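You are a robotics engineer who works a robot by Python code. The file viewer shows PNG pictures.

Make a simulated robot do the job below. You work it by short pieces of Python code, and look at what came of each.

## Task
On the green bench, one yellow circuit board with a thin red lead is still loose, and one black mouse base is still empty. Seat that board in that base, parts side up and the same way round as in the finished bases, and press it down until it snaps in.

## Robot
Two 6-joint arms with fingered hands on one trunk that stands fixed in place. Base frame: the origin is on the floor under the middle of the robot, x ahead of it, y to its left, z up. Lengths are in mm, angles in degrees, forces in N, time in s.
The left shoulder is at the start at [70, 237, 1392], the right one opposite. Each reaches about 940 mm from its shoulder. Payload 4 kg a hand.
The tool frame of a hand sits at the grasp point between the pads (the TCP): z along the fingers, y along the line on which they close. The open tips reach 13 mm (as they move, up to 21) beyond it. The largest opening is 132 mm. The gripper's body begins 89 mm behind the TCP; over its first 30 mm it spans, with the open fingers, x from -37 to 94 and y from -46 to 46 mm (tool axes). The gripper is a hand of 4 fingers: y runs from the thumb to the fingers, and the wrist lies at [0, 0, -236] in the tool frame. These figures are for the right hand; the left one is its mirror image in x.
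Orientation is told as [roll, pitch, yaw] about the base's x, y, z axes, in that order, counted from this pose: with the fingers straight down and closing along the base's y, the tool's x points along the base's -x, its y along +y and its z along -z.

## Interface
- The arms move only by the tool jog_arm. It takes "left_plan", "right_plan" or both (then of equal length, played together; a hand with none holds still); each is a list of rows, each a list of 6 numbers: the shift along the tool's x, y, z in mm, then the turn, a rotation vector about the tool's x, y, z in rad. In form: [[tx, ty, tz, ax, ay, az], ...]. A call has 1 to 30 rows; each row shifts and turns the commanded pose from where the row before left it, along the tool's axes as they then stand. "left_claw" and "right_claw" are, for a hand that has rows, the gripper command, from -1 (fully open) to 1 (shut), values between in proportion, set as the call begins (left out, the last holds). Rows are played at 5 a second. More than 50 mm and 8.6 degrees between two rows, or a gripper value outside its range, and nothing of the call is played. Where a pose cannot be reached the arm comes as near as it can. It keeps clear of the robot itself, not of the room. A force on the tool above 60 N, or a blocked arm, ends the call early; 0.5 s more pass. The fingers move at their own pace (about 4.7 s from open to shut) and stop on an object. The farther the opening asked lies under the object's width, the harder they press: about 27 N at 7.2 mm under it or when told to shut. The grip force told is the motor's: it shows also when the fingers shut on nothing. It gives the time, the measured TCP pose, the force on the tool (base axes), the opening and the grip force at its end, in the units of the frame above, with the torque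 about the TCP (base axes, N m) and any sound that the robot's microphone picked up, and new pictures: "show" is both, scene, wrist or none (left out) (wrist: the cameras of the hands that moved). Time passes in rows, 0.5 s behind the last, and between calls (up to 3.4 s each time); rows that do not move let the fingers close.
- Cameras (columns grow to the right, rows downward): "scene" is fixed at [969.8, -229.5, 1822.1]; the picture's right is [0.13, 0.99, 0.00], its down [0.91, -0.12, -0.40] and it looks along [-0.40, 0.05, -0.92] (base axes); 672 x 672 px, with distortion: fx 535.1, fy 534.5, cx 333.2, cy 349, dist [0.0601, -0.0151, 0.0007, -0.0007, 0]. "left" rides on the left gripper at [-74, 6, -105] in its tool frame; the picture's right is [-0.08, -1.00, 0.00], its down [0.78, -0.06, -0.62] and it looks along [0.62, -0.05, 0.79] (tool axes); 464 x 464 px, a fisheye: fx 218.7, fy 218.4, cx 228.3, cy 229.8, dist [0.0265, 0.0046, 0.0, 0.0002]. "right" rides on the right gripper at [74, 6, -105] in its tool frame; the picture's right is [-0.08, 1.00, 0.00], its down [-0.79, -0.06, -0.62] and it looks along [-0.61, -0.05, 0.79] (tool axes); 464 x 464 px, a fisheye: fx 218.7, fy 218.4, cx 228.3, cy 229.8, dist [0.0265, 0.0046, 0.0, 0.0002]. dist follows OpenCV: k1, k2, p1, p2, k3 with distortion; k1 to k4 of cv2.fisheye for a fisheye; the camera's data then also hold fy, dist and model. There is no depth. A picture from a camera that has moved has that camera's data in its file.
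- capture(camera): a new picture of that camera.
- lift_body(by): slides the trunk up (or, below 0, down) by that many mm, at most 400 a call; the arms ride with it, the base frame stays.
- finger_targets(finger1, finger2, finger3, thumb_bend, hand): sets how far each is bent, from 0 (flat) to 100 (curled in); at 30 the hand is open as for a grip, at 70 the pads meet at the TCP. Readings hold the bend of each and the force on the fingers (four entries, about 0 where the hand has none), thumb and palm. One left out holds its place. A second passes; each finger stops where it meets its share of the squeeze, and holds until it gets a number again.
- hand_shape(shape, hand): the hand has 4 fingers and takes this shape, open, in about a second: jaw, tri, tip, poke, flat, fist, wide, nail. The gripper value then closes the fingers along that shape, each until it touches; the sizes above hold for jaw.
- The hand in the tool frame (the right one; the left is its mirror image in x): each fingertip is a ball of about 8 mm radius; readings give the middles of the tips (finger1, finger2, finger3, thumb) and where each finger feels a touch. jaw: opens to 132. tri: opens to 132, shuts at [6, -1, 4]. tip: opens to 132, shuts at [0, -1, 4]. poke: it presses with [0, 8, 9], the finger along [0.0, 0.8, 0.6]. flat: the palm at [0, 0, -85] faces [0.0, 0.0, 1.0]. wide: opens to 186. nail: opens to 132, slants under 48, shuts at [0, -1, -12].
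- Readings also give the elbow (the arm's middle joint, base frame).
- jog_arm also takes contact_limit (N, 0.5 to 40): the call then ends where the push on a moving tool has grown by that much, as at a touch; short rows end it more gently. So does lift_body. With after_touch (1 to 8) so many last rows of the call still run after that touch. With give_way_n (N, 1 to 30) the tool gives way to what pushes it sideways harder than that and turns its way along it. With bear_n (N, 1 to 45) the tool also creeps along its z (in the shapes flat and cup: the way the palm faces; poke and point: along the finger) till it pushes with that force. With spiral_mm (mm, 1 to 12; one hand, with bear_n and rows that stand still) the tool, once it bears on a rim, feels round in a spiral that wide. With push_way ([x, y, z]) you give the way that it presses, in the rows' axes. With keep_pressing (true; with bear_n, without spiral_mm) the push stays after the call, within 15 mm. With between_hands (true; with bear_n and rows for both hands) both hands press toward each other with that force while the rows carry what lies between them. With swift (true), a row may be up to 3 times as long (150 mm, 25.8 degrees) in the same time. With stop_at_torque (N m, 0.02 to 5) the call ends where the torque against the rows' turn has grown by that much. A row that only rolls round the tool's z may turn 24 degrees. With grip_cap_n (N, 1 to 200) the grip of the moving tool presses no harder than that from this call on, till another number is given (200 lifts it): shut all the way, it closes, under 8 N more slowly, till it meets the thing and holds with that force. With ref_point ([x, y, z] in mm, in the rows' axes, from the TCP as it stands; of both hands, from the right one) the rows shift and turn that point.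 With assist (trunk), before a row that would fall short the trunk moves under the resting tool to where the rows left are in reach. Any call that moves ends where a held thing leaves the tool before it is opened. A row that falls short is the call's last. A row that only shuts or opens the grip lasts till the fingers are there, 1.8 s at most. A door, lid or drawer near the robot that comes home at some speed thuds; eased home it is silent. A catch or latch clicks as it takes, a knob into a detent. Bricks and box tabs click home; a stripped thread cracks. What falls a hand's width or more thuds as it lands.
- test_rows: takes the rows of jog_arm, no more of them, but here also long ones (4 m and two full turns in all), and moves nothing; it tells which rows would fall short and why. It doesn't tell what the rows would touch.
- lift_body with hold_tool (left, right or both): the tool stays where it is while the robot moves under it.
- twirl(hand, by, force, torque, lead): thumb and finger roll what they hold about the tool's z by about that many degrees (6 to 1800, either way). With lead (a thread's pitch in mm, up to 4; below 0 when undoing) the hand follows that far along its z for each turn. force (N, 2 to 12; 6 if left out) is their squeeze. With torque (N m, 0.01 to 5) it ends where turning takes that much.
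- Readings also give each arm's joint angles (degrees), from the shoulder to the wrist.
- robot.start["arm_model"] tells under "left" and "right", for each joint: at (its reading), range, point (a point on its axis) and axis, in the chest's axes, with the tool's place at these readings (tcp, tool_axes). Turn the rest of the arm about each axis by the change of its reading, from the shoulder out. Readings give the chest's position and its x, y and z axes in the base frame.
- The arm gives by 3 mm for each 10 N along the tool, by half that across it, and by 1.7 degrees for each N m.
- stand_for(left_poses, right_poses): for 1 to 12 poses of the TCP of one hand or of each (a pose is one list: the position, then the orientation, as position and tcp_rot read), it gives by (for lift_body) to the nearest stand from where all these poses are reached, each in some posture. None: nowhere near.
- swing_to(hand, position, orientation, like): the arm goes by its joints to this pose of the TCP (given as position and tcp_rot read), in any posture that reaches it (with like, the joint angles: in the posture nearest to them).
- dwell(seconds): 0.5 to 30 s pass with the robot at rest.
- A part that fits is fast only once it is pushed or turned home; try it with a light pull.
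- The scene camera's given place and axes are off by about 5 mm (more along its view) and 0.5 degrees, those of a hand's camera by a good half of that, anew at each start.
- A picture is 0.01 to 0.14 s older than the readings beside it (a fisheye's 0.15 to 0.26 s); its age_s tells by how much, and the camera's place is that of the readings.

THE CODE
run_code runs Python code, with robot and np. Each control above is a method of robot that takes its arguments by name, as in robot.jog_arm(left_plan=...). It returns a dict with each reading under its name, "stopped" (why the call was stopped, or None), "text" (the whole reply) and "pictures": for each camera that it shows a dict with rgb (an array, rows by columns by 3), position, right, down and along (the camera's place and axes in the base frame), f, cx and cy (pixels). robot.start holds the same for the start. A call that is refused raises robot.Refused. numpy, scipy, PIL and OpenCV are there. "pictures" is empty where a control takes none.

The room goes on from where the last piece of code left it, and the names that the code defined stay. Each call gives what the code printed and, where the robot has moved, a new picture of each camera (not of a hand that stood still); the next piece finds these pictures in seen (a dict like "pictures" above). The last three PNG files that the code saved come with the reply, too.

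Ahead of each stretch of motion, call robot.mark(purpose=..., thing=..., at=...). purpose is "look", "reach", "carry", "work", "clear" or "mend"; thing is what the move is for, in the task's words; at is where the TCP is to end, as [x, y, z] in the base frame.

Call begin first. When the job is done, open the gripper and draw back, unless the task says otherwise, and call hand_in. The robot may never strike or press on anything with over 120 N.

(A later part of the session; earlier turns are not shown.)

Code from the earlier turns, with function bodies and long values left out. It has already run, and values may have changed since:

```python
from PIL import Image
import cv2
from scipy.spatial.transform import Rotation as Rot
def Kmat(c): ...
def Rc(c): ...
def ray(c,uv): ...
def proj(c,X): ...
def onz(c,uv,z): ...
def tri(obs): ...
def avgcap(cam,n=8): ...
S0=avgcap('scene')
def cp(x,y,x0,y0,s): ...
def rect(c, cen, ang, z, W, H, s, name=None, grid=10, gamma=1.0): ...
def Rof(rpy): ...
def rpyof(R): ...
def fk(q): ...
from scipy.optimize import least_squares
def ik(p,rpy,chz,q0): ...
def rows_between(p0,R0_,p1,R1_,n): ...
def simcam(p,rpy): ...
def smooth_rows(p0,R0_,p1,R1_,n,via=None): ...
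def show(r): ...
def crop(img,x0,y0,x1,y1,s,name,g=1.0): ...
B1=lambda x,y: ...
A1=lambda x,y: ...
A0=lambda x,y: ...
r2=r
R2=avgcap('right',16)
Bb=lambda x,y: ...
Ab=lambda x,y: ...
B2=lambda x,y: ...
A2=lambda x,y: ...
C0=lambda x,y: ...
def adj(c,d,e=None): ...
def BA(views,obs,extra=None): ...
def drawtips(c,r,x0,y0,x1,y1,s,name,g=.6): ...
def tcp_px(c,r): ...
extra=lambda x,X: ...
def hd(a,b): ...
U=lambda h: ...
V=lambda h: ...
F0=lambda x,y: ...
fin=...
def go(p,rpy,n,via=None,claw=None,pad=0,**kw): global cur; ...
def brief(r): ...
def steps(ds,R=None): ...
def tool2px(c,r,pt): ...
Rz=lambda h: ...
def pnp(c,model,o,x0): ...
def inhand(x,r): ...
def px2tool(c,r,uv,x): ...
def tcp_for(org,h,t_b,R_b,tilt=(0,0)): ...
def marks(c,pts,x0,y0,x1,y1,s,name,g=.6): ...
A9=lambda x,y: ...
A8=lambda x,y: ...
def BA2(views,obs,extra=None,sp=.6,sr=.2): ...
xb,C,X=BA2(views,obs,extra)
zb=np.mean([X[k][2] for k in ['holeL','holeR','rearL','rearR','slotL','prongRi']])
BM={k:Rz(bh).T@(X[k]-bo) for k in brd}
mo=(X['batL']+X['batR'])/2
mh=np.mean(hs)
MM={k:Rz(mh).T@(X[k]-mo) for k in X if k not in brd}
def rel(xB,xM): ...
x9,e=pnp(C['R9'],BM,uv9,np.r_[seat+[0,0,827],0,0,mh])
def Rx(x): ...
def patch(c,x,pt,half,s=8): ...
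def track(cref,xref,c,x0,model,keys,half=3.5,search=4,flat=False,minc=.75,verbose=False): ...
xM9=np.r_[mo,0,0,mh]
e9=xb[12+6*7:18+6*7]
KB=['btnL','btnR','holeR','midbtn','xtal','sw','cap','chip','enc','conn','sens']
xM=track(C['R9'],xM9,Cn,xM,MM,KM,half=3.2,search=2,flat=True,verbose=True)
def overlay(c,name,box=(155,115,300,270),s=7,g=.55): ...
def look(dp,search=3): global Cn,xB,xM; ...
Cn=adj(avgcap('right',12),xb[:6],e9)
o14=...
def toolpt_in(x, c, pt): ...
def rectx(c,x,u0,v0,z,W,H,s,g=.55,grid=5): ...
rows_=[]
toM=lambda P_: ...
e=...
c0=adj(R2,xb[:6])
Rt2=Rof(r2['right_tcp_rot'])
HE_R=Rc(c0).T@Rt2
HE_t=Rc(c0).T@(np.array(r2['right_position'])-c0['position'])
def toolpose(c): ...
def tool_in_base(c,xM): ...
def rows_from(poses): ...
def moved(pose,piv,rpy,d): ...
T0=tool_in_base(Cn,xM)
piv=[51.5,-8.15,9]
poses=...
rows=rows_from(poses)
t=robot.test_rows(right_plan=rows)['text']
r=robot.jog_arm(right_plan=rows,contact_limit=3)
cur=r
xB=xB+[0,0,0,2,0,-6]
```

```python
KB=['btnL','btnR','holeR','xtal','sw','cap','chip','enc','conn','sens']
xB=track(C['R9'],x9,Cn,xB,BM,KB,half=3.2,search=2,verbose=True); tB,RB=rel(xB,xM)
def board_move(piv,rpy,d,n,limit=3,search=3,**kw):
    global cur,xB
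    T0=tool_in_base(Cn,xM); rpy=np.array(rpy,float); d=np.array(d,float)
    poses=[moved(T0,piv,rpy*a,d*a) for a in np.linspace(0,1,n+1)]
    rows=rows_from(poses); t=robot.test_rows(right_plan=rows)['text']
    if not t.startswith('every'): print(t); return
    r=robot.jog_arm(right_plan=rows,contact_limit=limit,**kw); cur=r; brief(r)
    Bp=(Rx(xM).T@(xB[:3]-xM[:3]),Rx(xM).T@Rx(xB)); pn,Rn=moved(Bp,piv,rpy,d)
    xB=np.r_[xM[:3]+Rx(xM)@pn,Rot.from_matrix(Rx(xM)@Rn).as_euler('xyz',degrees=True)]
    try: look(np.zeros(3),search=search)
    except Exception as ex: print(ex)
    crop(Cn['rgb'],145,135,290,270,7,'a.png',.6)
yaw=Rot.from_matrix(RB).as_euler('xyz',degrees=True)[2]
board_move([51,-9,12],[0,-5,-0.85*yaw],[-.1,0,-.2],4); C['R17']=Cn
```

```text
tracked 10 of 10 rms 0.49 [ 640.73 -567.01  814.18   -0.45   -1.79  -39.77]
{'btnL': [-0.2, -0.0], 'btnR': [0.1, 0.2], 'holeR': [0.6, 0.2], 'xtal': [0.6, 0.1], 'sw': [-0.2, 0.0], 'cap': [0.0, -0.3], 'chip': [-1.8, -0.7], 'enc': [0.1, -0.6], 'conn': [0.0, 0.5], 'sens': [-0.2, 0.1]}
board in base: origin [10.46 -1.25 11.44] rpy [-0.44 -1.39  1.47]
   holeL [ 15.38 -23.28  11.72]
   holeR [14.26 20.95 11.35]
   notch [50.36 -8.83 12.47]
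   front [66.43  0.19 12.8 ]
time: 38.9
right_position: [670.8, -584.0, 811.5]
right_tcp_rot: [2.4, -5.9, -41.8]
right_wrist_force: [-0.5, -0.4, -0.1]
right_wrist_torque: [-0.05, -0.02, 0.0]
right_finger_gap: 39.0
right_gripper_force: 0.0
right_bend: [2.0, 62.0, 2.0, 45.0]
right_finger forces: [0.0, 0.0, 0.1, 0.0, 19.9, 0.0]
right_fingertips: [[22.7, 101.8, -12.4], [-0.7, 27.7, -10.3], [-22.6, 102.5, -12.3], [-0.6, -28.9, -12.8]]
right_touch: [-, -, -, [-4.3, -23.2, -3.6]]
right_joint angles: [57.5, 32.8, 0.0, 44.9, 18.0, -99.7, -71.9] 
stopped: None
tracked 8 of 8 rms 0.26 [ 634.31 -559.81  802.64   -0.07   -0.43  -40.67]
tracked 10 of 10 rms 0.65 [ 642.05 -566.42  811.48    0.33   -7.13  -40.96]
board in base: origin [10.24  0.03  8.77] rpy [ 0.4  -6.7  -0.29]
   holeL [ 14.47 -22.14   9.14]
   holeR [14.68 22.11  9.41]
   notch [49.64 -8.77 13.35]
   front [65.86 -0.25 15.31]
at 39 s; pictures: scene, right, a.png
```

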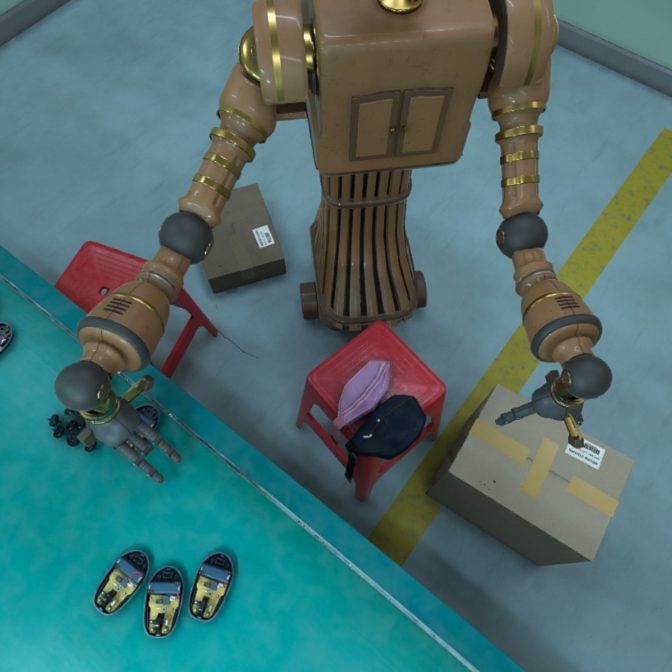

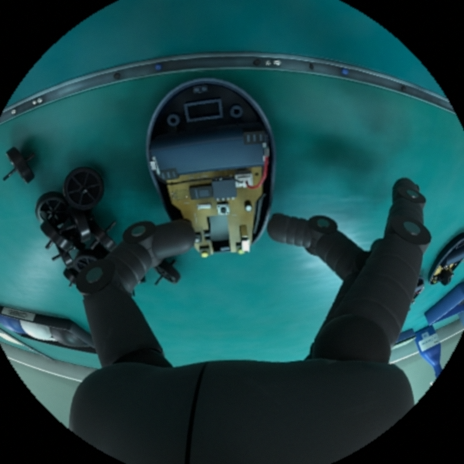

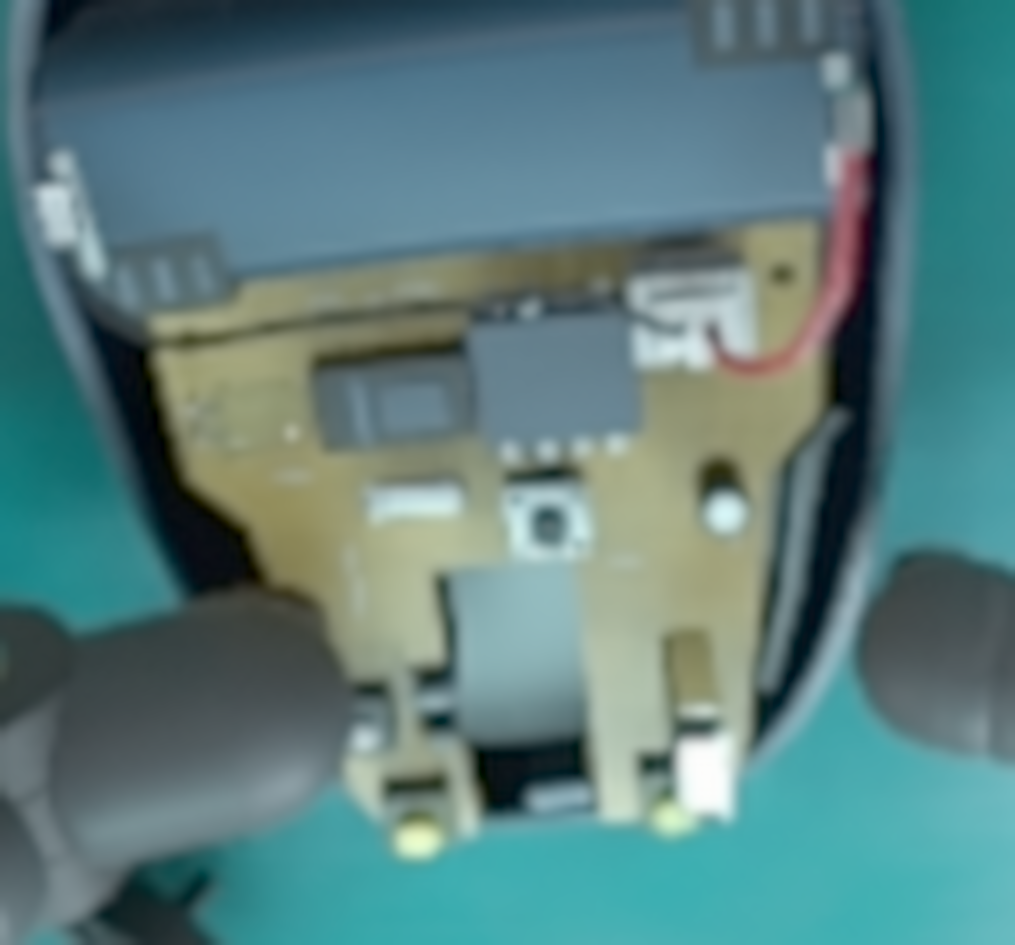

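```python
BM['slotc']=np.array([27.7,-7,0.]); BM['shR']=np.array([18,23,0.]); BM['shL']=np.array([18,-23,0.])
KB=['btnL','btnR','holeR','xtal','sw','cap','enc','conn','sens']
xB=track(C['R9'],x9,Cn,xB,BM,KB,half=3.2,search=2,verbose=True); tB,RB=rel(xB,xM)
board_move([51,-9,12],[0,-4.5,0],[-.2,0,-2.4],8,limit=1.5); C['R18']=Cn
```

```text
tracked 9 of 9 rms 0.24 [ 641.88 -566.32  811.76    0.76   -6.94  -40.79]
{'btnL': [-0.1, 0.0], 'btnR': [0.5, 0.2], 'holeR': [0.4, 0.2], 'xtal': [0.0, -0.1], 'sw': [0.0, -0.0], 'cap': [-0.2, -0.4], 'enc': [-0.1, -0.6], 'conn': [0.0, 0.2], 'sens': [-0.2, 0.2]}
board in base: origin [10.05 -0.01  9.05] rpy [ 0.82 -6.51 -0.12]
   holeL [ 14.36 -22.16   9.24]
   holeR [14.4  22.08  9.83]
   notch [49.49 -8.69 13.43]
   front [65.69 -0.13 15.4 ]
time: 41.0
right_position: [671.5, -582.7, 811.0]
right_tcp_rot: [2.1, -8.7, -41.5]
right_wrist_force: [0.3, -0.7, 1.1]
right_wrist_torque: [0.06, 0.01, 0.03]
right_finger_gap: 39.4
right_gripper_force: 0.1
right_bend: [2.0, 62.0, 2.0, 44.0]
right_finger forces: [0.0, 0.1, 0.0, 0.1, 24.3, 0.0]
right_fingertips: [[22.7, 101.8, -12.4], [-0.7, 27.7, -10.3], [-22.6, 102.5, -12.3], [-0.6, -28.9, -12.8]]
right_touch: [-, -, -, [-2.9, -24.2, -4.3]]
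right_joint angles: [54.1, 33.3, 0.0, 50.4, 18.8, -99.1, -70.4]
stopped in row 7 (right hand): the force on the tool changed by as much as was asked; the commanded pose now lies on the row's line, as far along as the tool got 
stopped: stopped in row 7 (right hand): the force on the tool changed by as much as was asked; the commanded pose now lies on the row's line, as far along as the tool got
tracked 8 of 8 rms 0.23 [ 634.03 -560.36  802.9    -0.04   -0.25  -40.99]
tracked 8 of 9 rms 0.21 [ 641.4  -566.17  809.9     1.04   -8.82  -40.66]
board in base: origin [9.4  0.44 6.96] rpy [ 1.09 -8.57  0.32]
   holeL [ 13.89 -21.68   7.2 ]
   holeR [13.53 22.56  7.99]
   notch [48.73 -7.94 12.71]
   front [64.78  0.75 15.3 ]
at 41 s; pictures: scene, right, a.png
```

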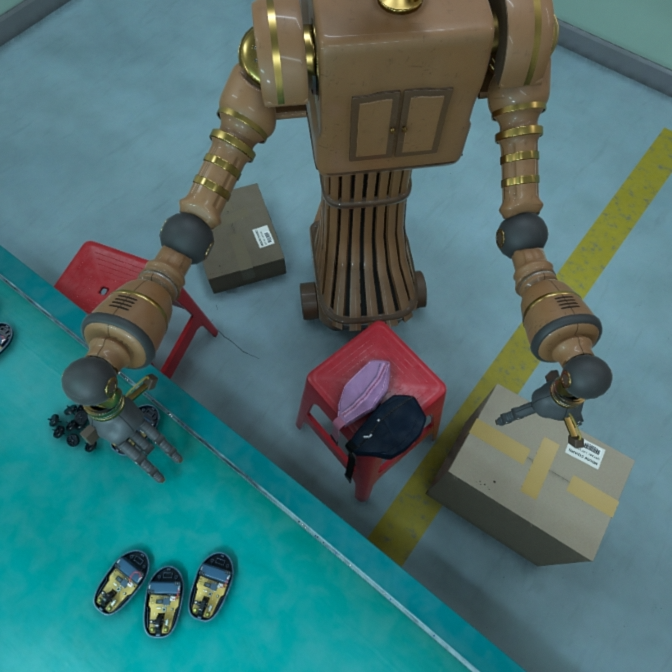

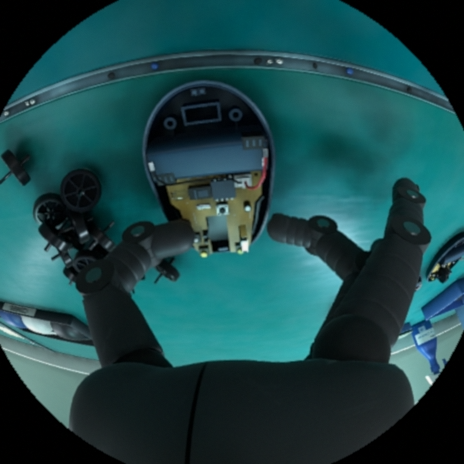

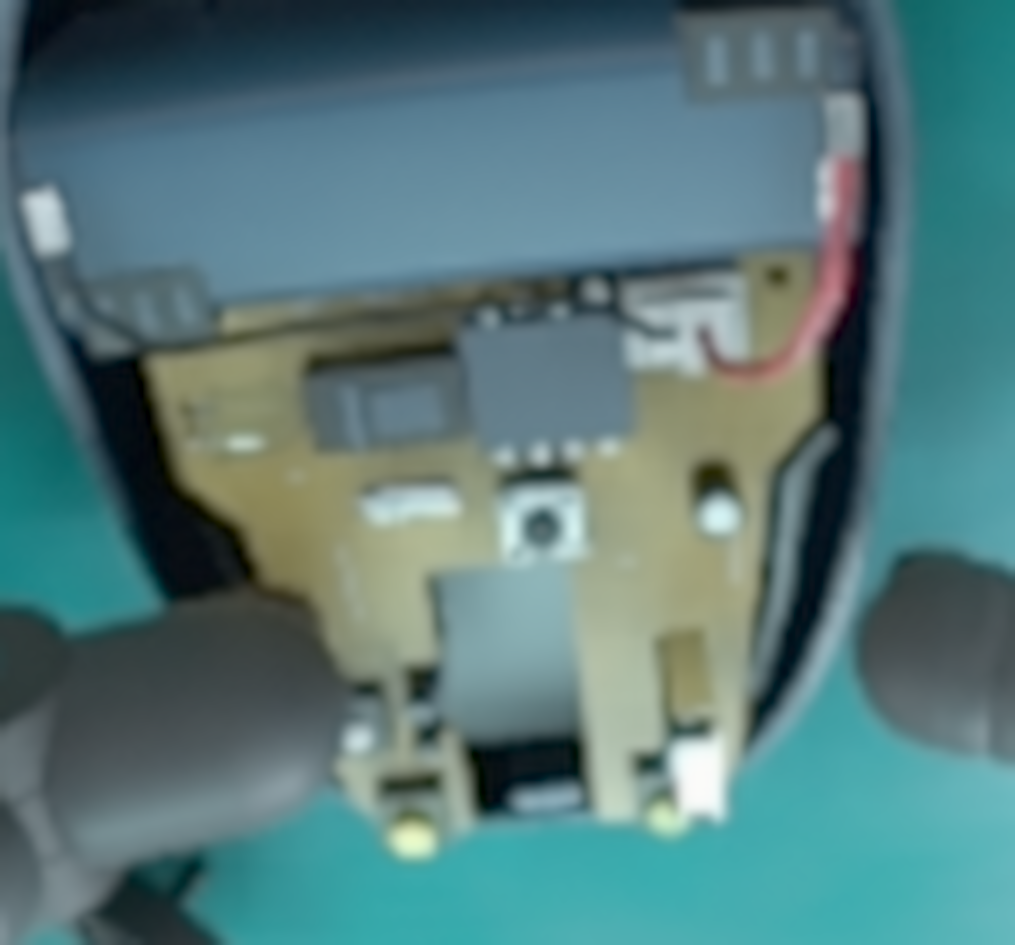

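```python
xBsave=xB.copy()
T0=tool_in_base(Cn,xM)
poses=[moved(T0,[45,-16,11],np.array([0,-9,0])*a,np.array([.3,0,0])*a) for a in np.linspace(0,1,9)]
rows=rows_from(poses); t=robot.test_rows(right_plan=rows)['text']; print(t)
r=robot.jog_arm(right_plan=rows,contact_limit=10); cur=r; brief(r)
try: look(np.zeros(3),search=5)
except Exception as ex: print(ex)
C['R19']=Cn
crop(Cn['rgb'],145,135,290,270,7,'a.png',.6);
```

```text
every row is in reach
right fingertips at the last pose, as now bent (base frame): [[719.0, -491.0, 817.0], [687.0, -561.0, 820.0], [751.0, -520.0, 831.0], [649.0, -604.0, 820.0]]
time: 43.2
right_position: [672.0, -583.6, 810.0]
right_tcp_rot: [2.4, -18.4, -41.7]
right_wrist_force: [-0.2, -0.4, 1.8]
right_wrist_torque: [-0.02, 0.04, 0.02]
right_finger_gap: 39.0
right_gripper_force: 0.1
right_bend: [2.0, 62.0, 2.0, 45.0]
right_finger forces: [0.0, 0.0, 0.0, 0.0, 1.5, 0.0]
right_fingertips: [[22.7, 101.8, -12.4], [-0.7, 27.7, -10.3], [-22.6, 102.5, -12.3], [0.2, -29.4, -11.9]]
right_touch: [-, -, -, [2.8, -34.7, -3.9]]
right_joint angles: [44.4, 35.0, 0.0, 64.8, 20.5, -94.9, -65.4] 
stopped: None
tracked 7 of 8 rms 0.21 [ 633.77 -560.07  803.39   -0.09   -0.3   -41.01]
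tracked 4 of 9 rms 0.19 [ 641.02 -566.4   808.5     1.09    0.58  -40.35]
board in base: origin [ 9.65 -0.02  5.06] rpy [1.18 0.88 0.66]
   holeL [ 14.24 -22.11   4.55]
   holeR [13.77 22.12  5.42]
   notch [49.44 -8.17  4.27]
   front [65.64  0.62  4.2 ]
at 43 s; pictures: scene, right, a.png
```

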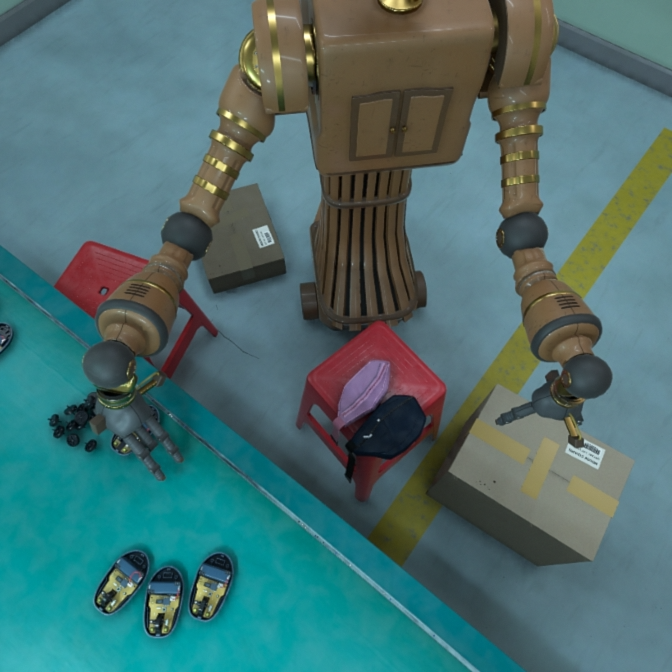

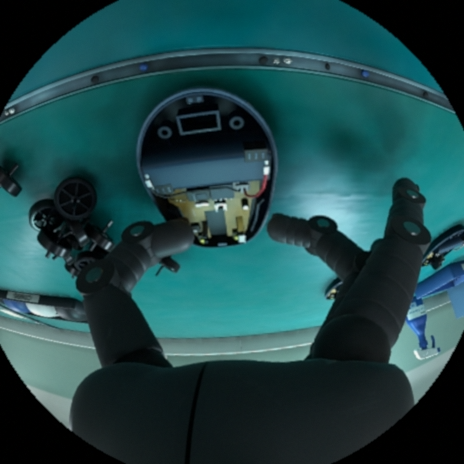

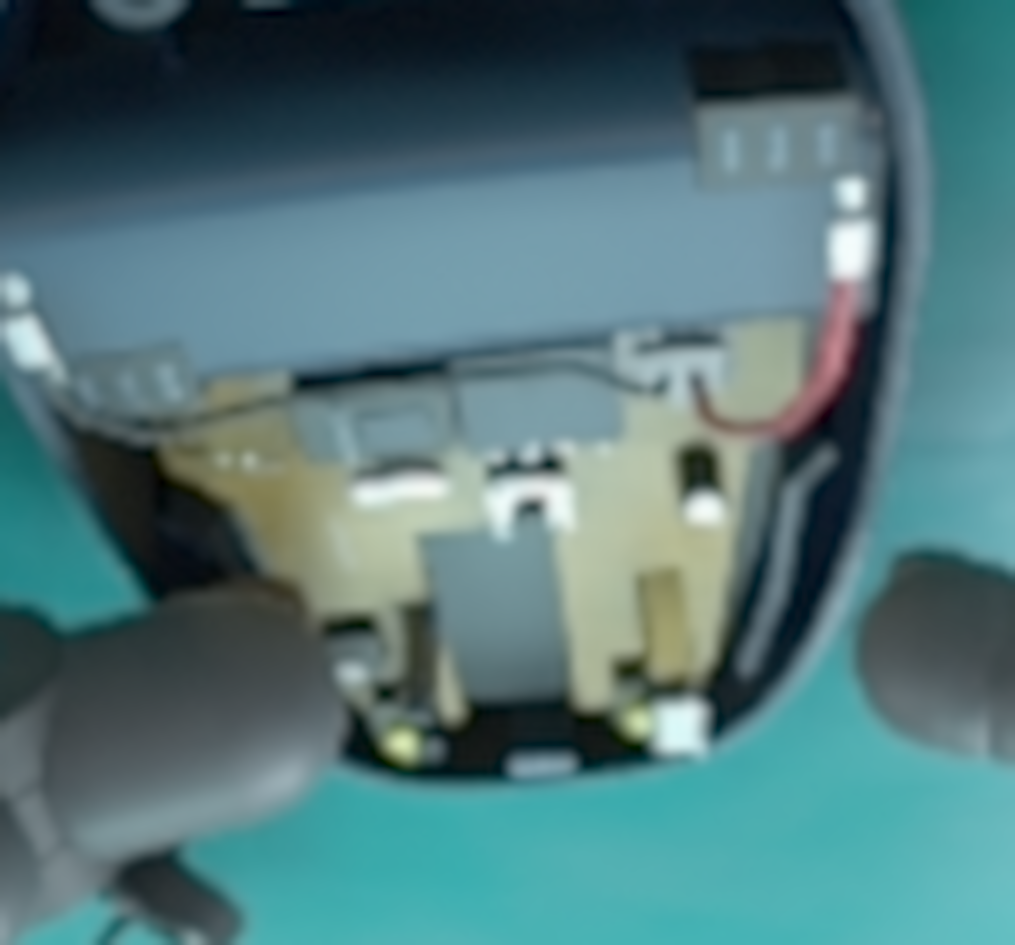

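```python
o19=dict(btnL=(402,743),btnR=(636,719),midbtn=(350,672),xtal=(400,488),sw=(531,514),cap=(704,508),slotL=(419,538),prongRi=(572,709),enc=(680,725),redtip=(851,248),blacktip=(30,342))
xB,e=pnp(Cn,BM,{k:np.array(cp(*p,145,135,7)) for k,p in o19.items()},xB); print(xB,e); rel(xB,xM)
xM19=xM.copy(); xB19=xB.copy()
S19=adj(avgcap('scene',6),xb[6:12]); crop(S19['rgb'],80,380,190,490,8,'a.png',.8);
print(tool_in_base(Cn,xM)[0], toolpose(Cn)[0], cur['right_position'])
```

```text
[ 641.84 -567.01  807.31   -0.74   -0.63  -41.37] 0.29159490890970574
board in base: origin [10.67  0.05  3.87] rpy [-0.66 -0.33 -0.37]
   holeL [ 14.87 -22.12   4.16]
   holeR [15.17 22.12  3.61]
   notch [50.31 -8.8   4.2 ]
   front [66.66 -0.31  4.19]
[42.    8.18  7.37] [ 670.81 -581.42  810.96] [672.0, -583.6, 810.0]
at 43 s; pictures: a.png
```

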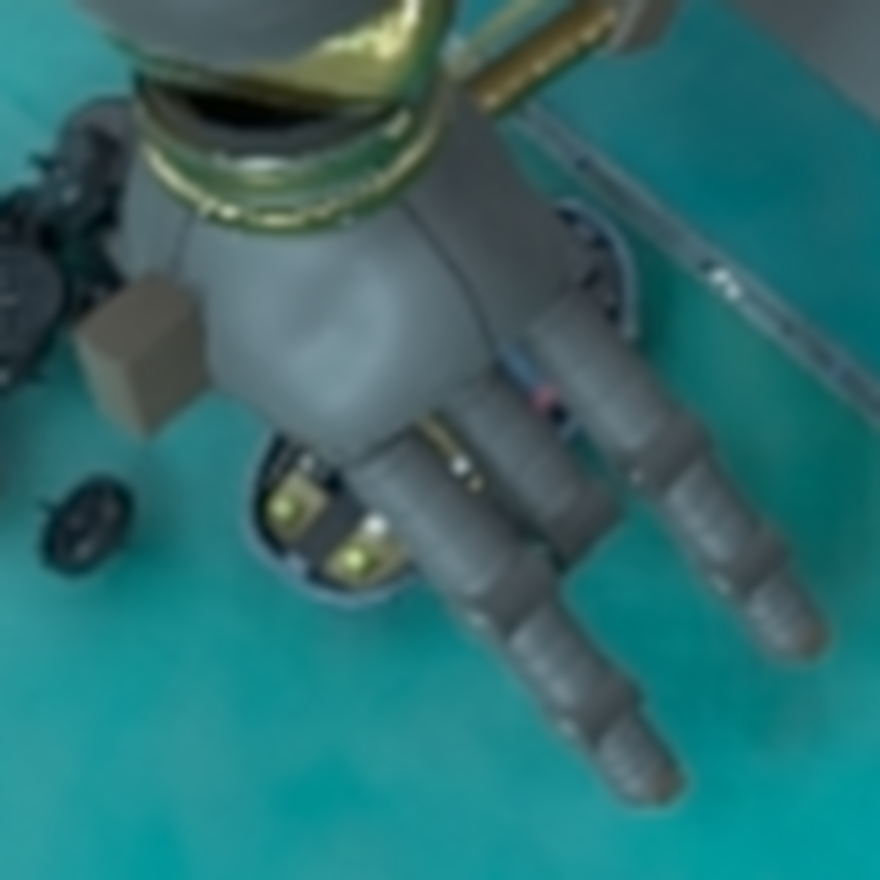

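```python
T0=tool_in_base(Cn,xM)
def base2read(pb):
    return np.array(cur['right_position'])+Rz(xM[5])@(np.array(pb,float)-tool_in_base(Cn,xM)[0])
p=base2read([21.5,-2,48]); print(p)
robot.mark(purpose='reach',thing='yellow circuit board, to press it',at=[float(p[0]),float(p[1]),824])
p0=np.array(cur['right_position'])
r=go(p,[0,-1,-41],7,via=[p0+[0,0,25],p0+[0,0,40]])
if r and not r['stopped']:
    Cn=adj(avgcap('right',12),xb[:6],e9); C['R20']=Cn
    crop(Cn['rgb'],165,115,305,245,7,'b.png',.6)
    r=robot.hand_shape(shape='poke',hand='right'); cur=r; brief(r)
    Cn=adj(avgcap('right',12),xb[:6],e9); C['R21']=Cn
    crop(Cn['rgb'],80,110,400,380,3,'a.png',.6)
```

```text
[ 649.85 -577.83  850.63]
time: 45.0
right_position: [648.4, -577.0, 849.6]
right_tcp_rot: [0.1, -1.1, -41.2]
right_wrist_force: [0.0, 0.1, -0.4]
right_wrist_torque: [0.02, -0.03, 0.03]
right_finger_gap: 39.0
right_gripper_force: 0.1
right_bend: [2.0, 62.0, 2.0, 45.0]
right_finger forces: [0.0, 0.0, 0.1, 0.0, 0.0, 0.0]
right_fingertips: [[22.7, 101.8, -12.4], [-0.7, 27.7, -10.3], [-22.6, 102.5, -12.3], [0.2, -29.4, -11.9]]
right_joint angles: [60.5, 33.3, 0.0, 46.3, 16.5, -109.2, -72.7] 
stopped: None
time: 46.6
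right_position: [648.5, -577.1, 849.6]
right_tcp_rot: [0.1, -0.9, -41.3]
right_wrist_force: [-1.0, 0.7, -0.6]
right_wrist_torque: [0.01, 0.02, 0.02]
right_finger_gap: 0.0
right_gripper_force: 0.1
right_bend: [82.0, 78.0, 82.0, 90.0]
right_finger forces: [0.1, 0.1, 0.0, 0.0, 0.0, 0.1]
right_fingertips: [[23.2, 7.1, -31.1], [-0.4, 13.3, -30.5], [-22.3, 6.2, -31.5], [-0.4, 2.5, 1.4]]
right_joint angles: [60.6, 33.3, 0.0, 46.2, 16.5, -109.1, -72.7] 
stopped: None
at 47 s; pictures: scene, right, b.png, a.png
```

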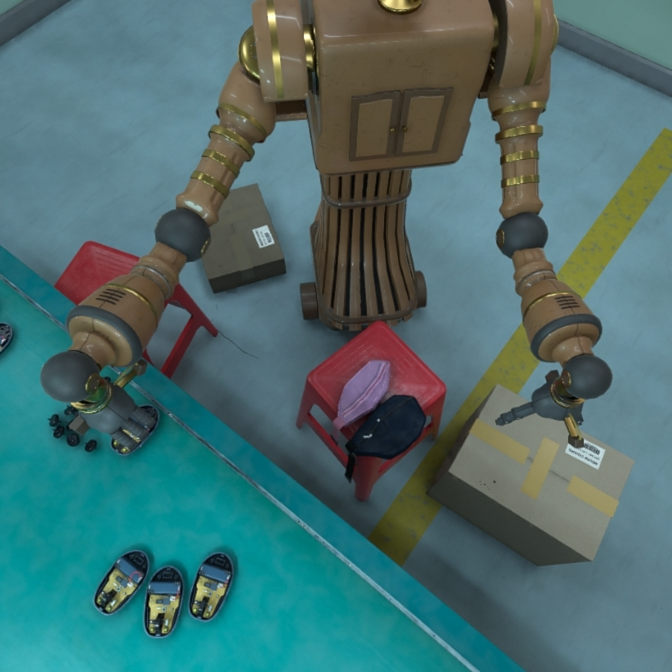

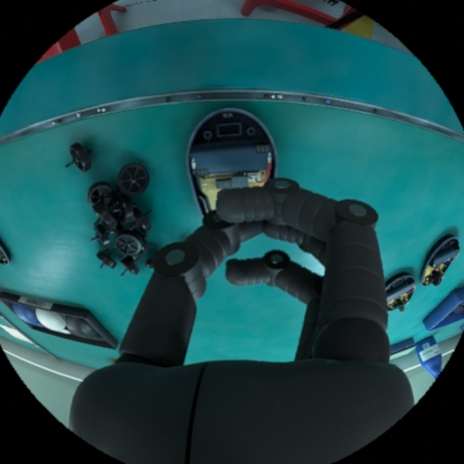

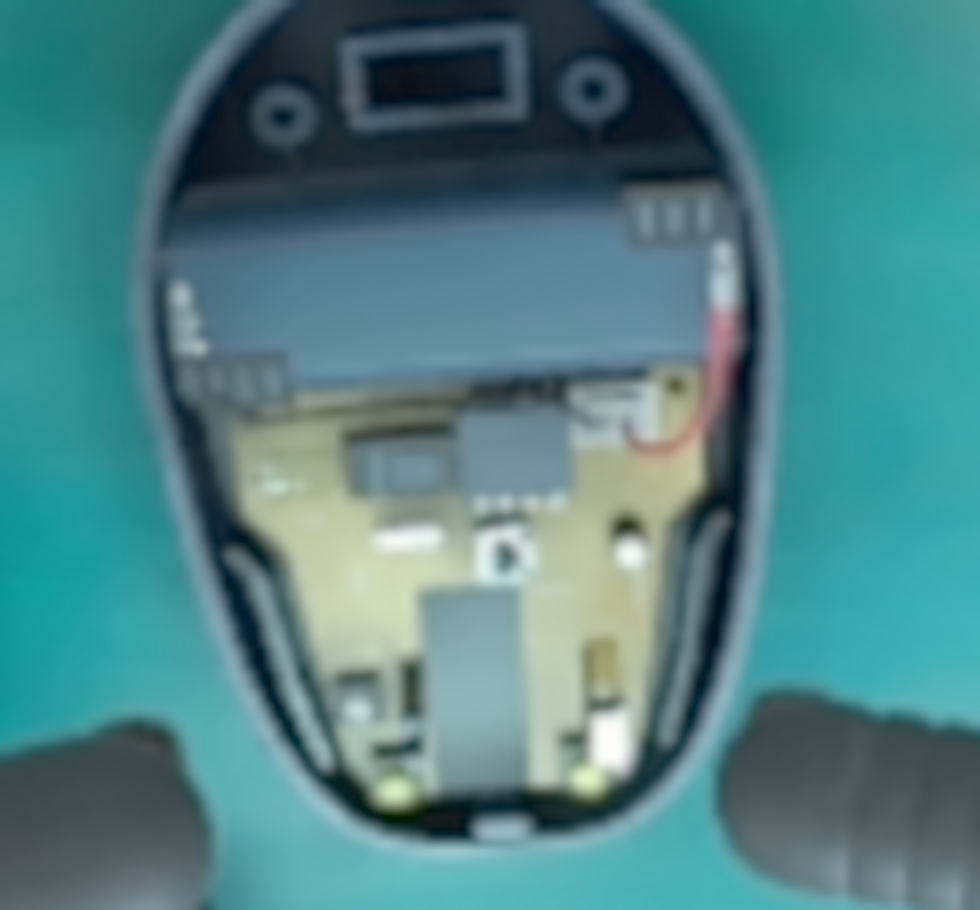

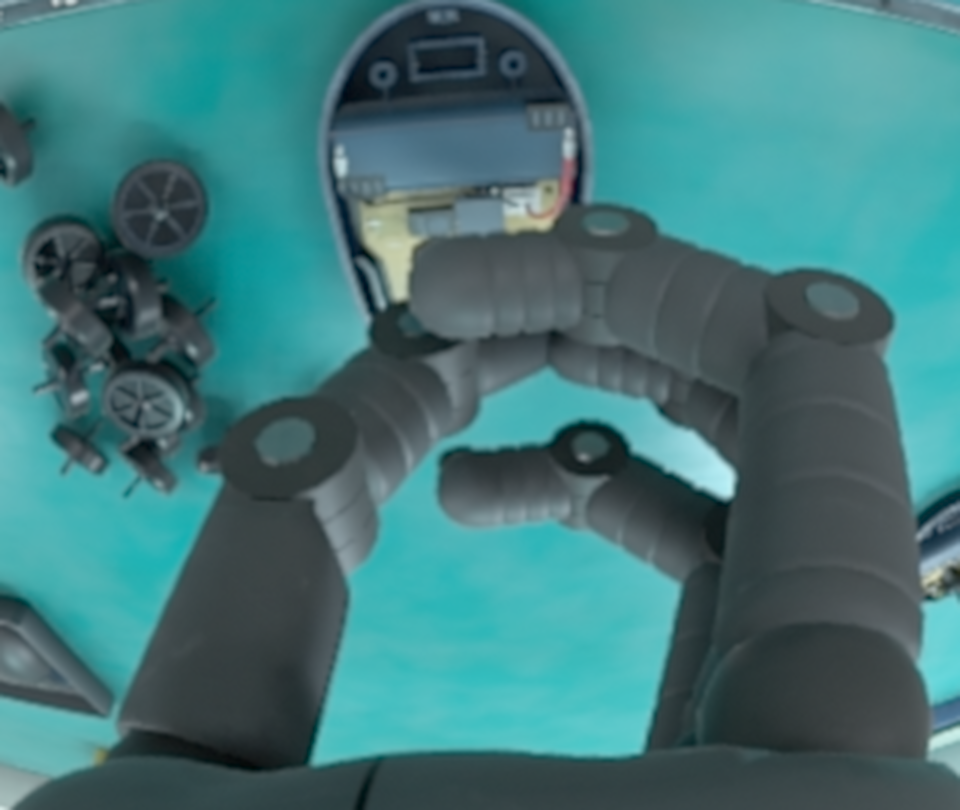

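```python
KM=['batRe','reartab','bossL','bossR','gridR','gridL','fronttab','frameL','frameR']
xM=track(C['R9'],xM9,C['R20'],xM,MM,KM[1:],half=3.2,search=4,flat=True)
xB=np.r_[xM[:3]+Rx(xM)@[10.7,0,4],xM[3:]]
KB=['btnL','btnR','midbtn','xtal','sw','cap','enc','chip','sens','slotc']
xB=track(C['R9'],x9,C['R20'],xB,BM,KB,half=3.2,search=2); rel(xB,xM); xM20=xM.copy(); xB20=xB.copy()
T0=tool_in_base(Cn,xM); print(T0[0])
a=np.array([21.3,-1.0,23.0]); d=a-T0[0]
ds=[d*f for f in [.2,.2,.2,.18,.14,.08]]+[[0,0,-.7]]*20
rows=steps(ds,T0[1]); t=robot.test_rows(right_plan=rows)['text']; print(t)
if t.startswith('every') and np.hypot(d[0],d[1])<5:
    robot.mark(purpose='work',thing='yellow circuit board, press until it snaps in',at=[float(x) for x in base2read([21.3,-1,19])])
    r=robot.jog_arm(right_plan=rows,contact_limit=20); cur=r; brief(r)
    Cn=adj(avgcap('right',8),xb[:6],e9); C['R22']=Cn
    crop(Cn['rgb'],150,110,310,260,6,'a.png',.6)
```

```text
tracked 7 of 8 rms 0.09 [ 632.39 -559.1   802.26   -0.09   -0.25  -40.92]
tracked 8 of 10 rms 0.42 [ 639.94 -564.98  808.4     1.09    1.07  -41.84]
board in base: origin [9.59 0.49 6.1 ] rpy [ 1.18  1.32 -0.92]
   holeL [ 13.57 -21.72   5.55]
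   holeR [14.31 22.51  6.42]
   notch [49.13 -8.74  5.01]
   front [65.56 -0.41  4.81]
[24.42 -1.68 47.5 ]
every row is in reach
right fingertips at the last pose, as now bent (base frame): [[634.0, -555.0, 841.0], [655.0, -566.0, 841.0], [669.0, -586.0, 842.0], [649.0, -574.0, 810.0]]
time: 52.3
right_position: [647.8, -577.0, 822.9]
right_tcp_rot: [0.4, -1.5, -41.3]
right_wrist_force: [-1.2, -1.2, 19.0]
right_wrist_torque: [0.1, 0.06, 0.01]
right_finger_gap: 0.0
right_gripper_force: 0.0
right_bend: [81.0, 80.0, 81.0, 34.0]
right_finger forces: [0.1, 0.0, 0.0, 0.0, 18.5, 0.1]
right_fingertips: [[23.2, 10.7, -33.7], [0.3, 11.9, -33.8], [-22.8, 10.7, -32.6], [0.5, 2.1, 3.9]]
right_touch: [-, -, -, [5.5, 4.5, 13.1]]
right_joint angles: [57.4, 33.4, 0.0, 46.6, 18.0, -106.2, -72.2]
heard: snap 
stopped: None
at 52 s; pictures: scene, right, a.png
```

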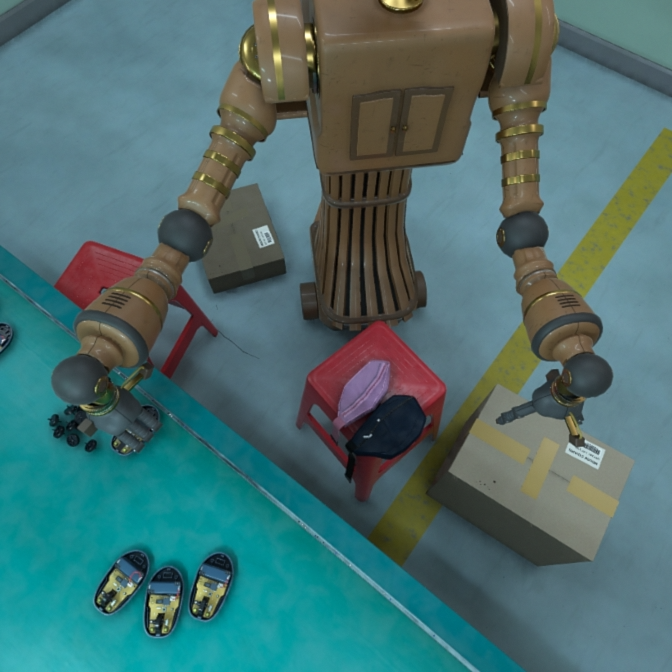

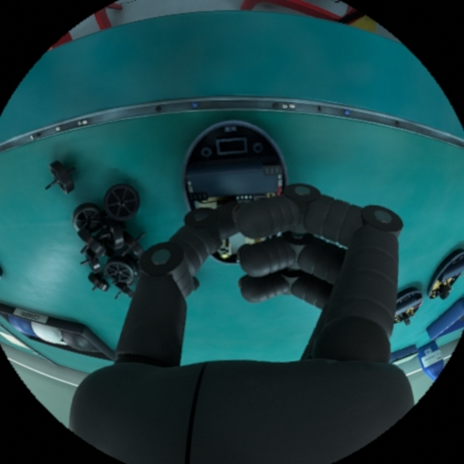

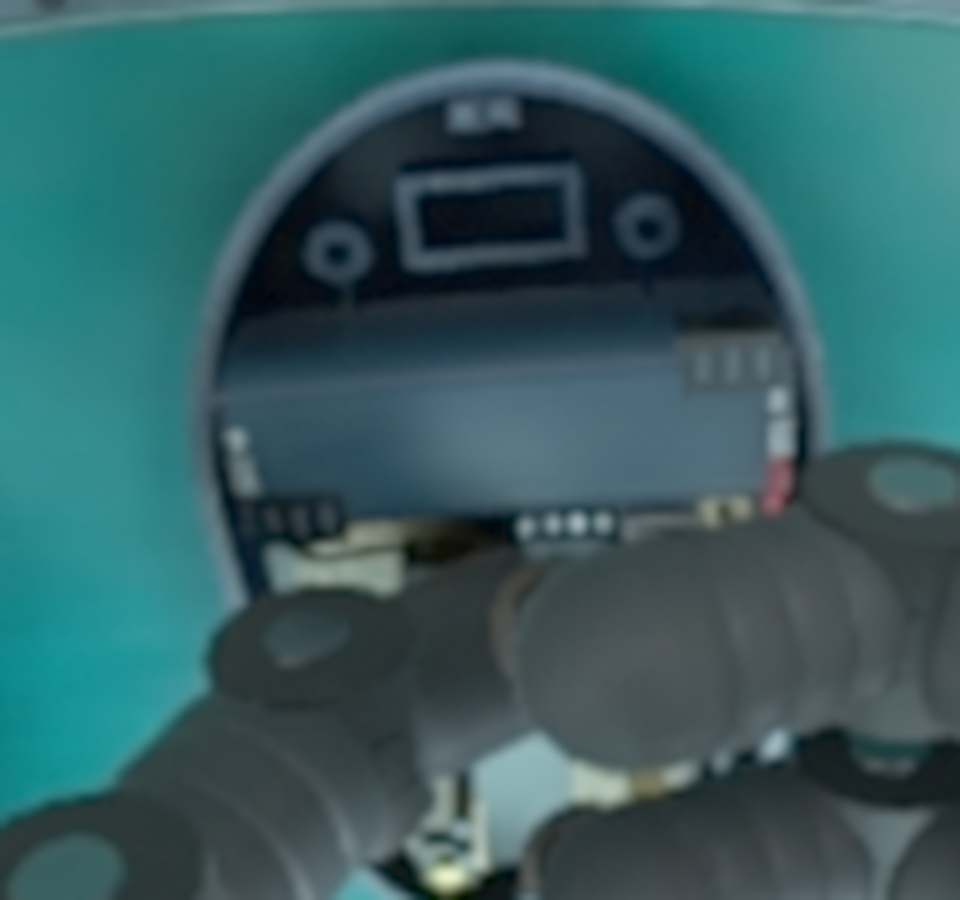

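```python
p0=np.array(cur['right_position']); p=np.array([650,-562,872.])
robot.mark(purpose='clear',thing='seated circuit board',at=[float(x) for x in p])
r=go(p+[0,0,6],[0,-5,-41],7,via=[p0+[0,0,25],p0+[0,0,45]])
if r and not r['stopped'] and r['right_finger forces'][4]<1:
    r=robot.hand_shape(shape='jaw',hand='right'); cur=r; brief(r)
    Cn=adj(avgcap('right',14),xb[:6],e9); C['R23']=Cn
    xM=track(C['R20'],xM20,Cn,xM,MM,KM[1:],half=3.5,search=4,flat=True)
    xB=np.r_[xM[:3]+Rx(xM)@[10.7,0,4],xM[3:]]
    xB20n=np.r_[xM20[:3]+Rx(xM20)@[10.7,0,4.5],xM20[3:]]
    xB=track(C['R20'],xB20n,Cn,xB,BM,KB,half=3.5,search=2,verbose=True); rel(xB,xM)
    Image.fromarray(np.hstack([rectx(c,x,30,0,4,70,100,8,.7) for c,x in [(C['R20'],xM20),(Cn,xM)]])).save('a.png')
```

```text
time: 54.2
right_position: [649.9, -559.6, 866.1]
right_tcp_rot: [-0.4, -4.5, -40.7]
right_wrist_force: [0.7, 0.2, 0.1]
right_wrist_torque: [0.06, 0.0, 0.0]
right_finger_gap: 0.0
right_gripper_force: 0.1
right_bend: [81.0, 80.0, 81.0, 34.0]
right_finger forces: [0.1, 0.0, 0.0, 0.1, 0.0, 0.0]
right_fingertips: [[23.2, 10.7, -33.7], [0.3, 11.9, -33.8], [-22.8, 10.7, -32.6], [0.4, -0.4, 4.1]]
right_joint angles: [56.7, 32.7, 0.0, 56.5, 17.1, -112.1, -69.6] 
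stopped: None
time: 55.1
right_position: [650.1, -559.7, 866.3]
right_tcp_rot: [-0.4, -4.5, -40.7]
right_wrist_force: [1.0, 0.1, -0.2]
right_wrist_torque: [0.0, 0.0, -0.01]
right_finger_gap: 130.5
right_gripper_force: 0.1
right_bend: [31.0, 31.0, 31.0, 32.0]
right_finger forces: [0.1, 0.0, 0.1, 0.0, 0.1, 0.0]
right_fingertips: [[22.1, 72.4, 6.4], [0.0, 72.6, 5.9], [-23.4, 72.1, 6.1], [-0.3, -68.2, 6.3]]
right_joint angles: [56.8, 32.7, 0.0, 56.4, 17.1, -112.1, -69.6] 
stopped: None
tracked 8 of 8 rms 0.16 [ 631.87 -562.94  801.01   -0.09   -0.34  -45.05]
tracked 10 of 10 rms 0.21 [ 638.99 -569.46  807.35   -0.73   -0.18  -44.77]
{'btnL': [-0.0, 0.1], 'btnR': [0.4, -0.1], 'midbtn': [-0.2, 0.3], 'xtal': [-0.6, -0.3], 'sw': [0.1, 0.1], 'cap': [-0.2, -0.1], 'enc': [-0.2, 0.0], 'chip': [0.1, 0.2], 'sens': [0.2, 0.0], 'slotc': [0.2, -0.2]}
board in base: origin [9.68 0.43 6.28] rpy [-0.64  0.16  0.28]
   holeL [ 14.14 -21.69   6.53]
   holeR [13.94 22.55  6.  ]
   notch [49.42 -7.98  6.27]
   front [65.68  0.7   6.13]
at 55 s; pictures: scene, right, a.png
```

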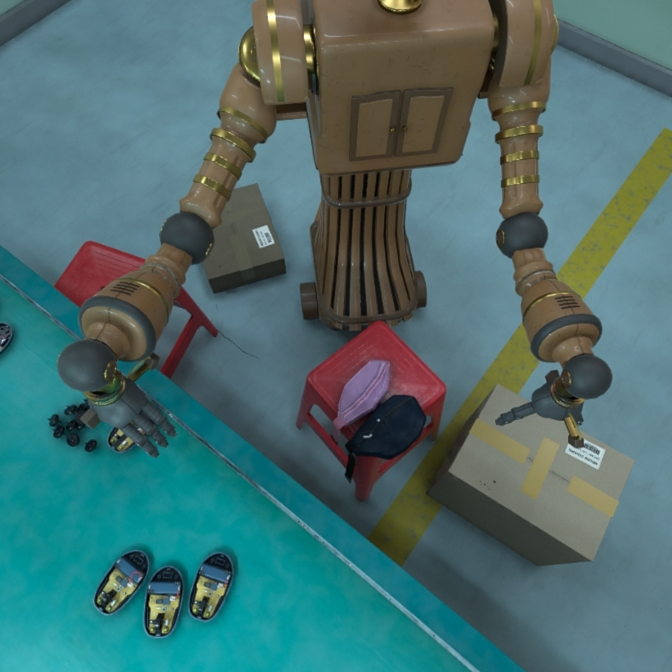

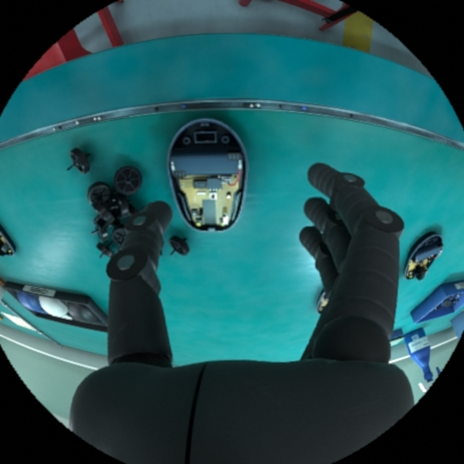

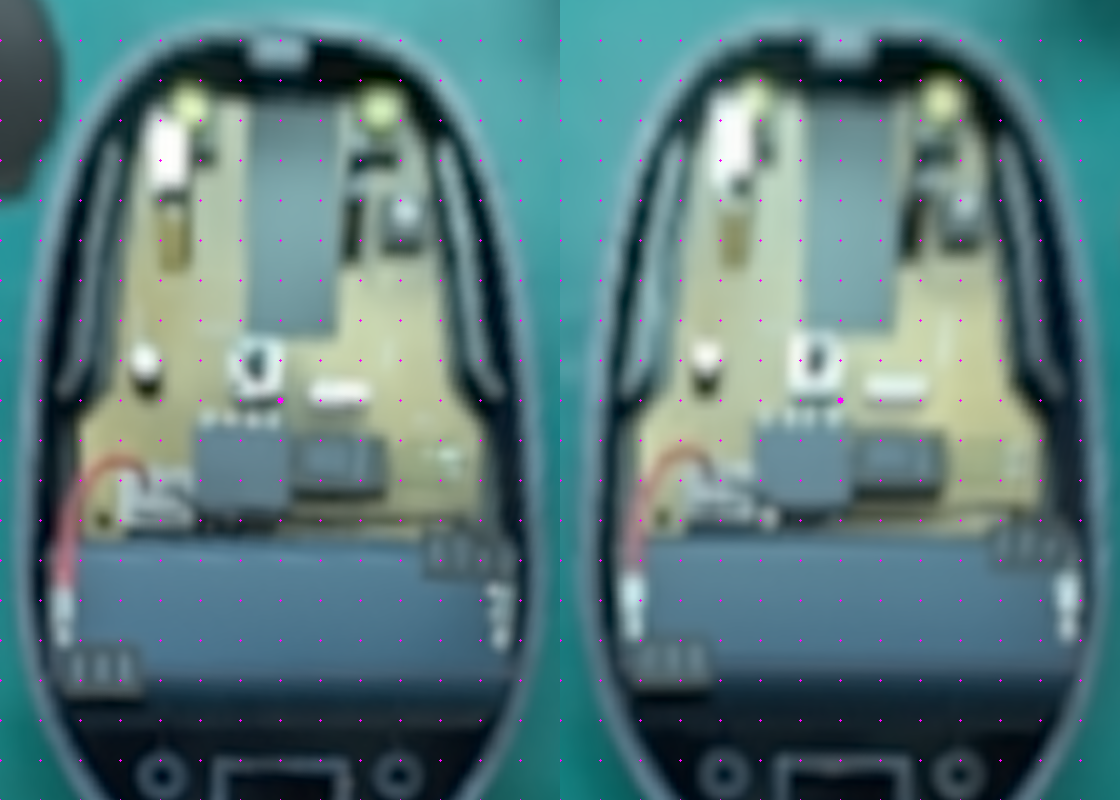

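```python
def on_plane(c,x,uv,z):
    o=Rx(x).T@(c['position']-x[:3]); v=Rx(x).T@ray(c,uv)[0]; return o+v*(z-o[2])/v[2]
P20=lambda x,y:cp(x,y,165,115,7)
M2=dict(MM)
for k,(uv,z) in dict(rk1=((235,555),5.3),rk2=((720,518),5.3),rf1=((322,762),5.3),rf2=((667,738),5.3)).items(): M2[k]=on_plane(C['R20'],xM20,P20(*uv),z)
keys=['reartab','bossL','bossR','gridR','gridL','fronttab','frameL','frameR','rk1','rk2','rf1','rf2']
def shifts(cref,xref,c,x,model,keys,half=3.0):
    out={}
    for k in keys:
        T=patch(cref,xref,model[k],half,16); I=patch(c,x,model[k],half+1.5,16)
        m=cv2.matchTemplate(I,T,cv2.TM_CCOEFF_NORMED); j,i=np.unravel_index(m.argmax(),m.shape); out[k]=(round(i/16-1.5,2),round(j/16-1.5,2),round(float(m.max()),2))
    return {k:[float(a) for a in v] for k,v in out.items()}
xM23=track(C['R20'],xM20,C['R23'],xM,M2,keys,half=3.0,search=2,flat=True,verbose=True)
print(shifts(C['R20'],xM20,C['R23'],xM23,M2,keys))
BB={k:BM[k]+[10.7,0,4.2] for k in BM}
print(shifts(C['R20'],xM20,C['R23'],xM23,BB,['btnL','btnR','enc','midbtn','slotc','xtal','sw','cap','sens','conn','holeR']))
```

```text
tracked 12 of 12 rms 0.2 [ 631.87 -562.95  801.12   -0.11   -0.46  -45.06]
{'reartab': [0.0, -0.0], 'bossL': [-0.1, 0.3], 'bossR': [0.2, -0.0], 'gridR': [0.0, -0.0], 'gridL': [-0.5, 0.0], 'fronttab': [-0.0, -0.3], 'frameL': [0.0, -0.0], 'frameR': [0.0, 0.1], 'rk1': [-0.0, 0.0], 'rk2': [0.3, -0.4], 'rf1': [-0.1, -0.3], 'rf2': [0.0, 0.4]}
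{'reartab': [0.06, -0.06, 0.86], 'bossL': [-0.19, 0.12, 0.97], 'bossR': [0.0, -0.06, 0.98], 'gridR': [0.06, -0.06, 0.97], 'gridL': [0.0, 0.31, 0.89], 'fronttab': [0.38, 0.06, 0.98], 'frameL': [-0.06, 0.0, 0.98], 'frameR': [-0.12, 0.0, 0.95], 'rk1': [0.0, 0.0, 0.96], 'rk2': [0.31, -0.25, 0.95], 'rf1': [0.31, 0.0, 0.98], 'rf2': [-0.5, -0.06, 0.95]}
{'btnL': [0.38, 0.44, 0.97], 'btnR': [0.31, 0.31, 0.96], 'enc': [0.12, 0.88, 0.98], 'midbtn': [0.25, 0.56, 0.96], 'slotc': [0.38, 0.19, 0.99], 'xtal': [0.44, 0.75, 0.99], 'sw': [0.06, 0.31, 0.88], 'cap': [0.0, 0.56, 0.98], 'sens': [0.06, 0.0, 0.98], 'conn': [0.31, 0.0, 0.86], 'holeR': [0.38, 0.12, 0.81]}
at 55 s; pictures: none, as the robot has not moved
```

```python
p=np.array(cur['right_position'])+[0,0,276]
robot.mark(purpose='clear',thing='seated circuit board',at=[float(x) for x in p])
r=robot.lift_body(by=276); cur=r; brief(r)
SF=adj(avgcap('scene',8),xb[6:12])
ims=[rectx(SF,xM23,22,0,5,70,120,6,.8,10)]
for f in fin[:2]:
    M=np.array([MM[k] for k in ['batL','batR','fronttab','reartab']]); uvm=np.array([F0(*p) for p in f])
    s=least_squares(lambda x:(proj(SF,M@Rz(x[2]).T+[x[0],x[1],zb])-uvm).ravel(),[920,-500,-25]).x
    ims.append(rectx(SF,np.r_[s[0],s[1],zb,0,0,s[2]],22,0,5,70,120,6,.8,10))
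Image.fromarray(np.hstack(ims)).save('a.png')
Image.fromarray(np.hstack([crop(c['rgb'],30,360,220,510,3,None) for c in [S0,SF]])).save('b.png')
print('base centre shift',np.linalg.norm((xM23[:3]+Rx(xM23)@[20,0,0]-(xM9[:3]+Rx(xM9)@[20,0,0]))[:2]),'turn',xM23[5]-xM9[5])
```

```text
time: 59.0
right_position: [650.6, -559.9, 1139.7]
right_tcp_rot: [-0.4, -4.4, -40.7]
right_wrist_force: [0.2, 0.0, 0.3]
right_wrist_torque: [0.02, -0.01, -0.03]
right_finger_gap: 131.9
right_gripper_force: 0.0
right_bend: [30.0, 30.0, 30.0, 30.0]
right_finger forces: [0.0, 0.1, 0.0, 0.0, 0.1, 0.1]
right_fingertips: [[23.7, 74.4, 4.8], [-0.1, 74.3, 4.5], [-22.4, 73.6, 4.7], [0.5, -75.6, 3.9]]
right_joint angles: [56.6, 32.7, 0.0, 56.5, 17.2, -112.2, -69.6] 
stopped: None
base centre shift 7.851059463191288 turn -10.013207380513464
at 59 s; pictures: scene, right, left, a.png, b.png
```

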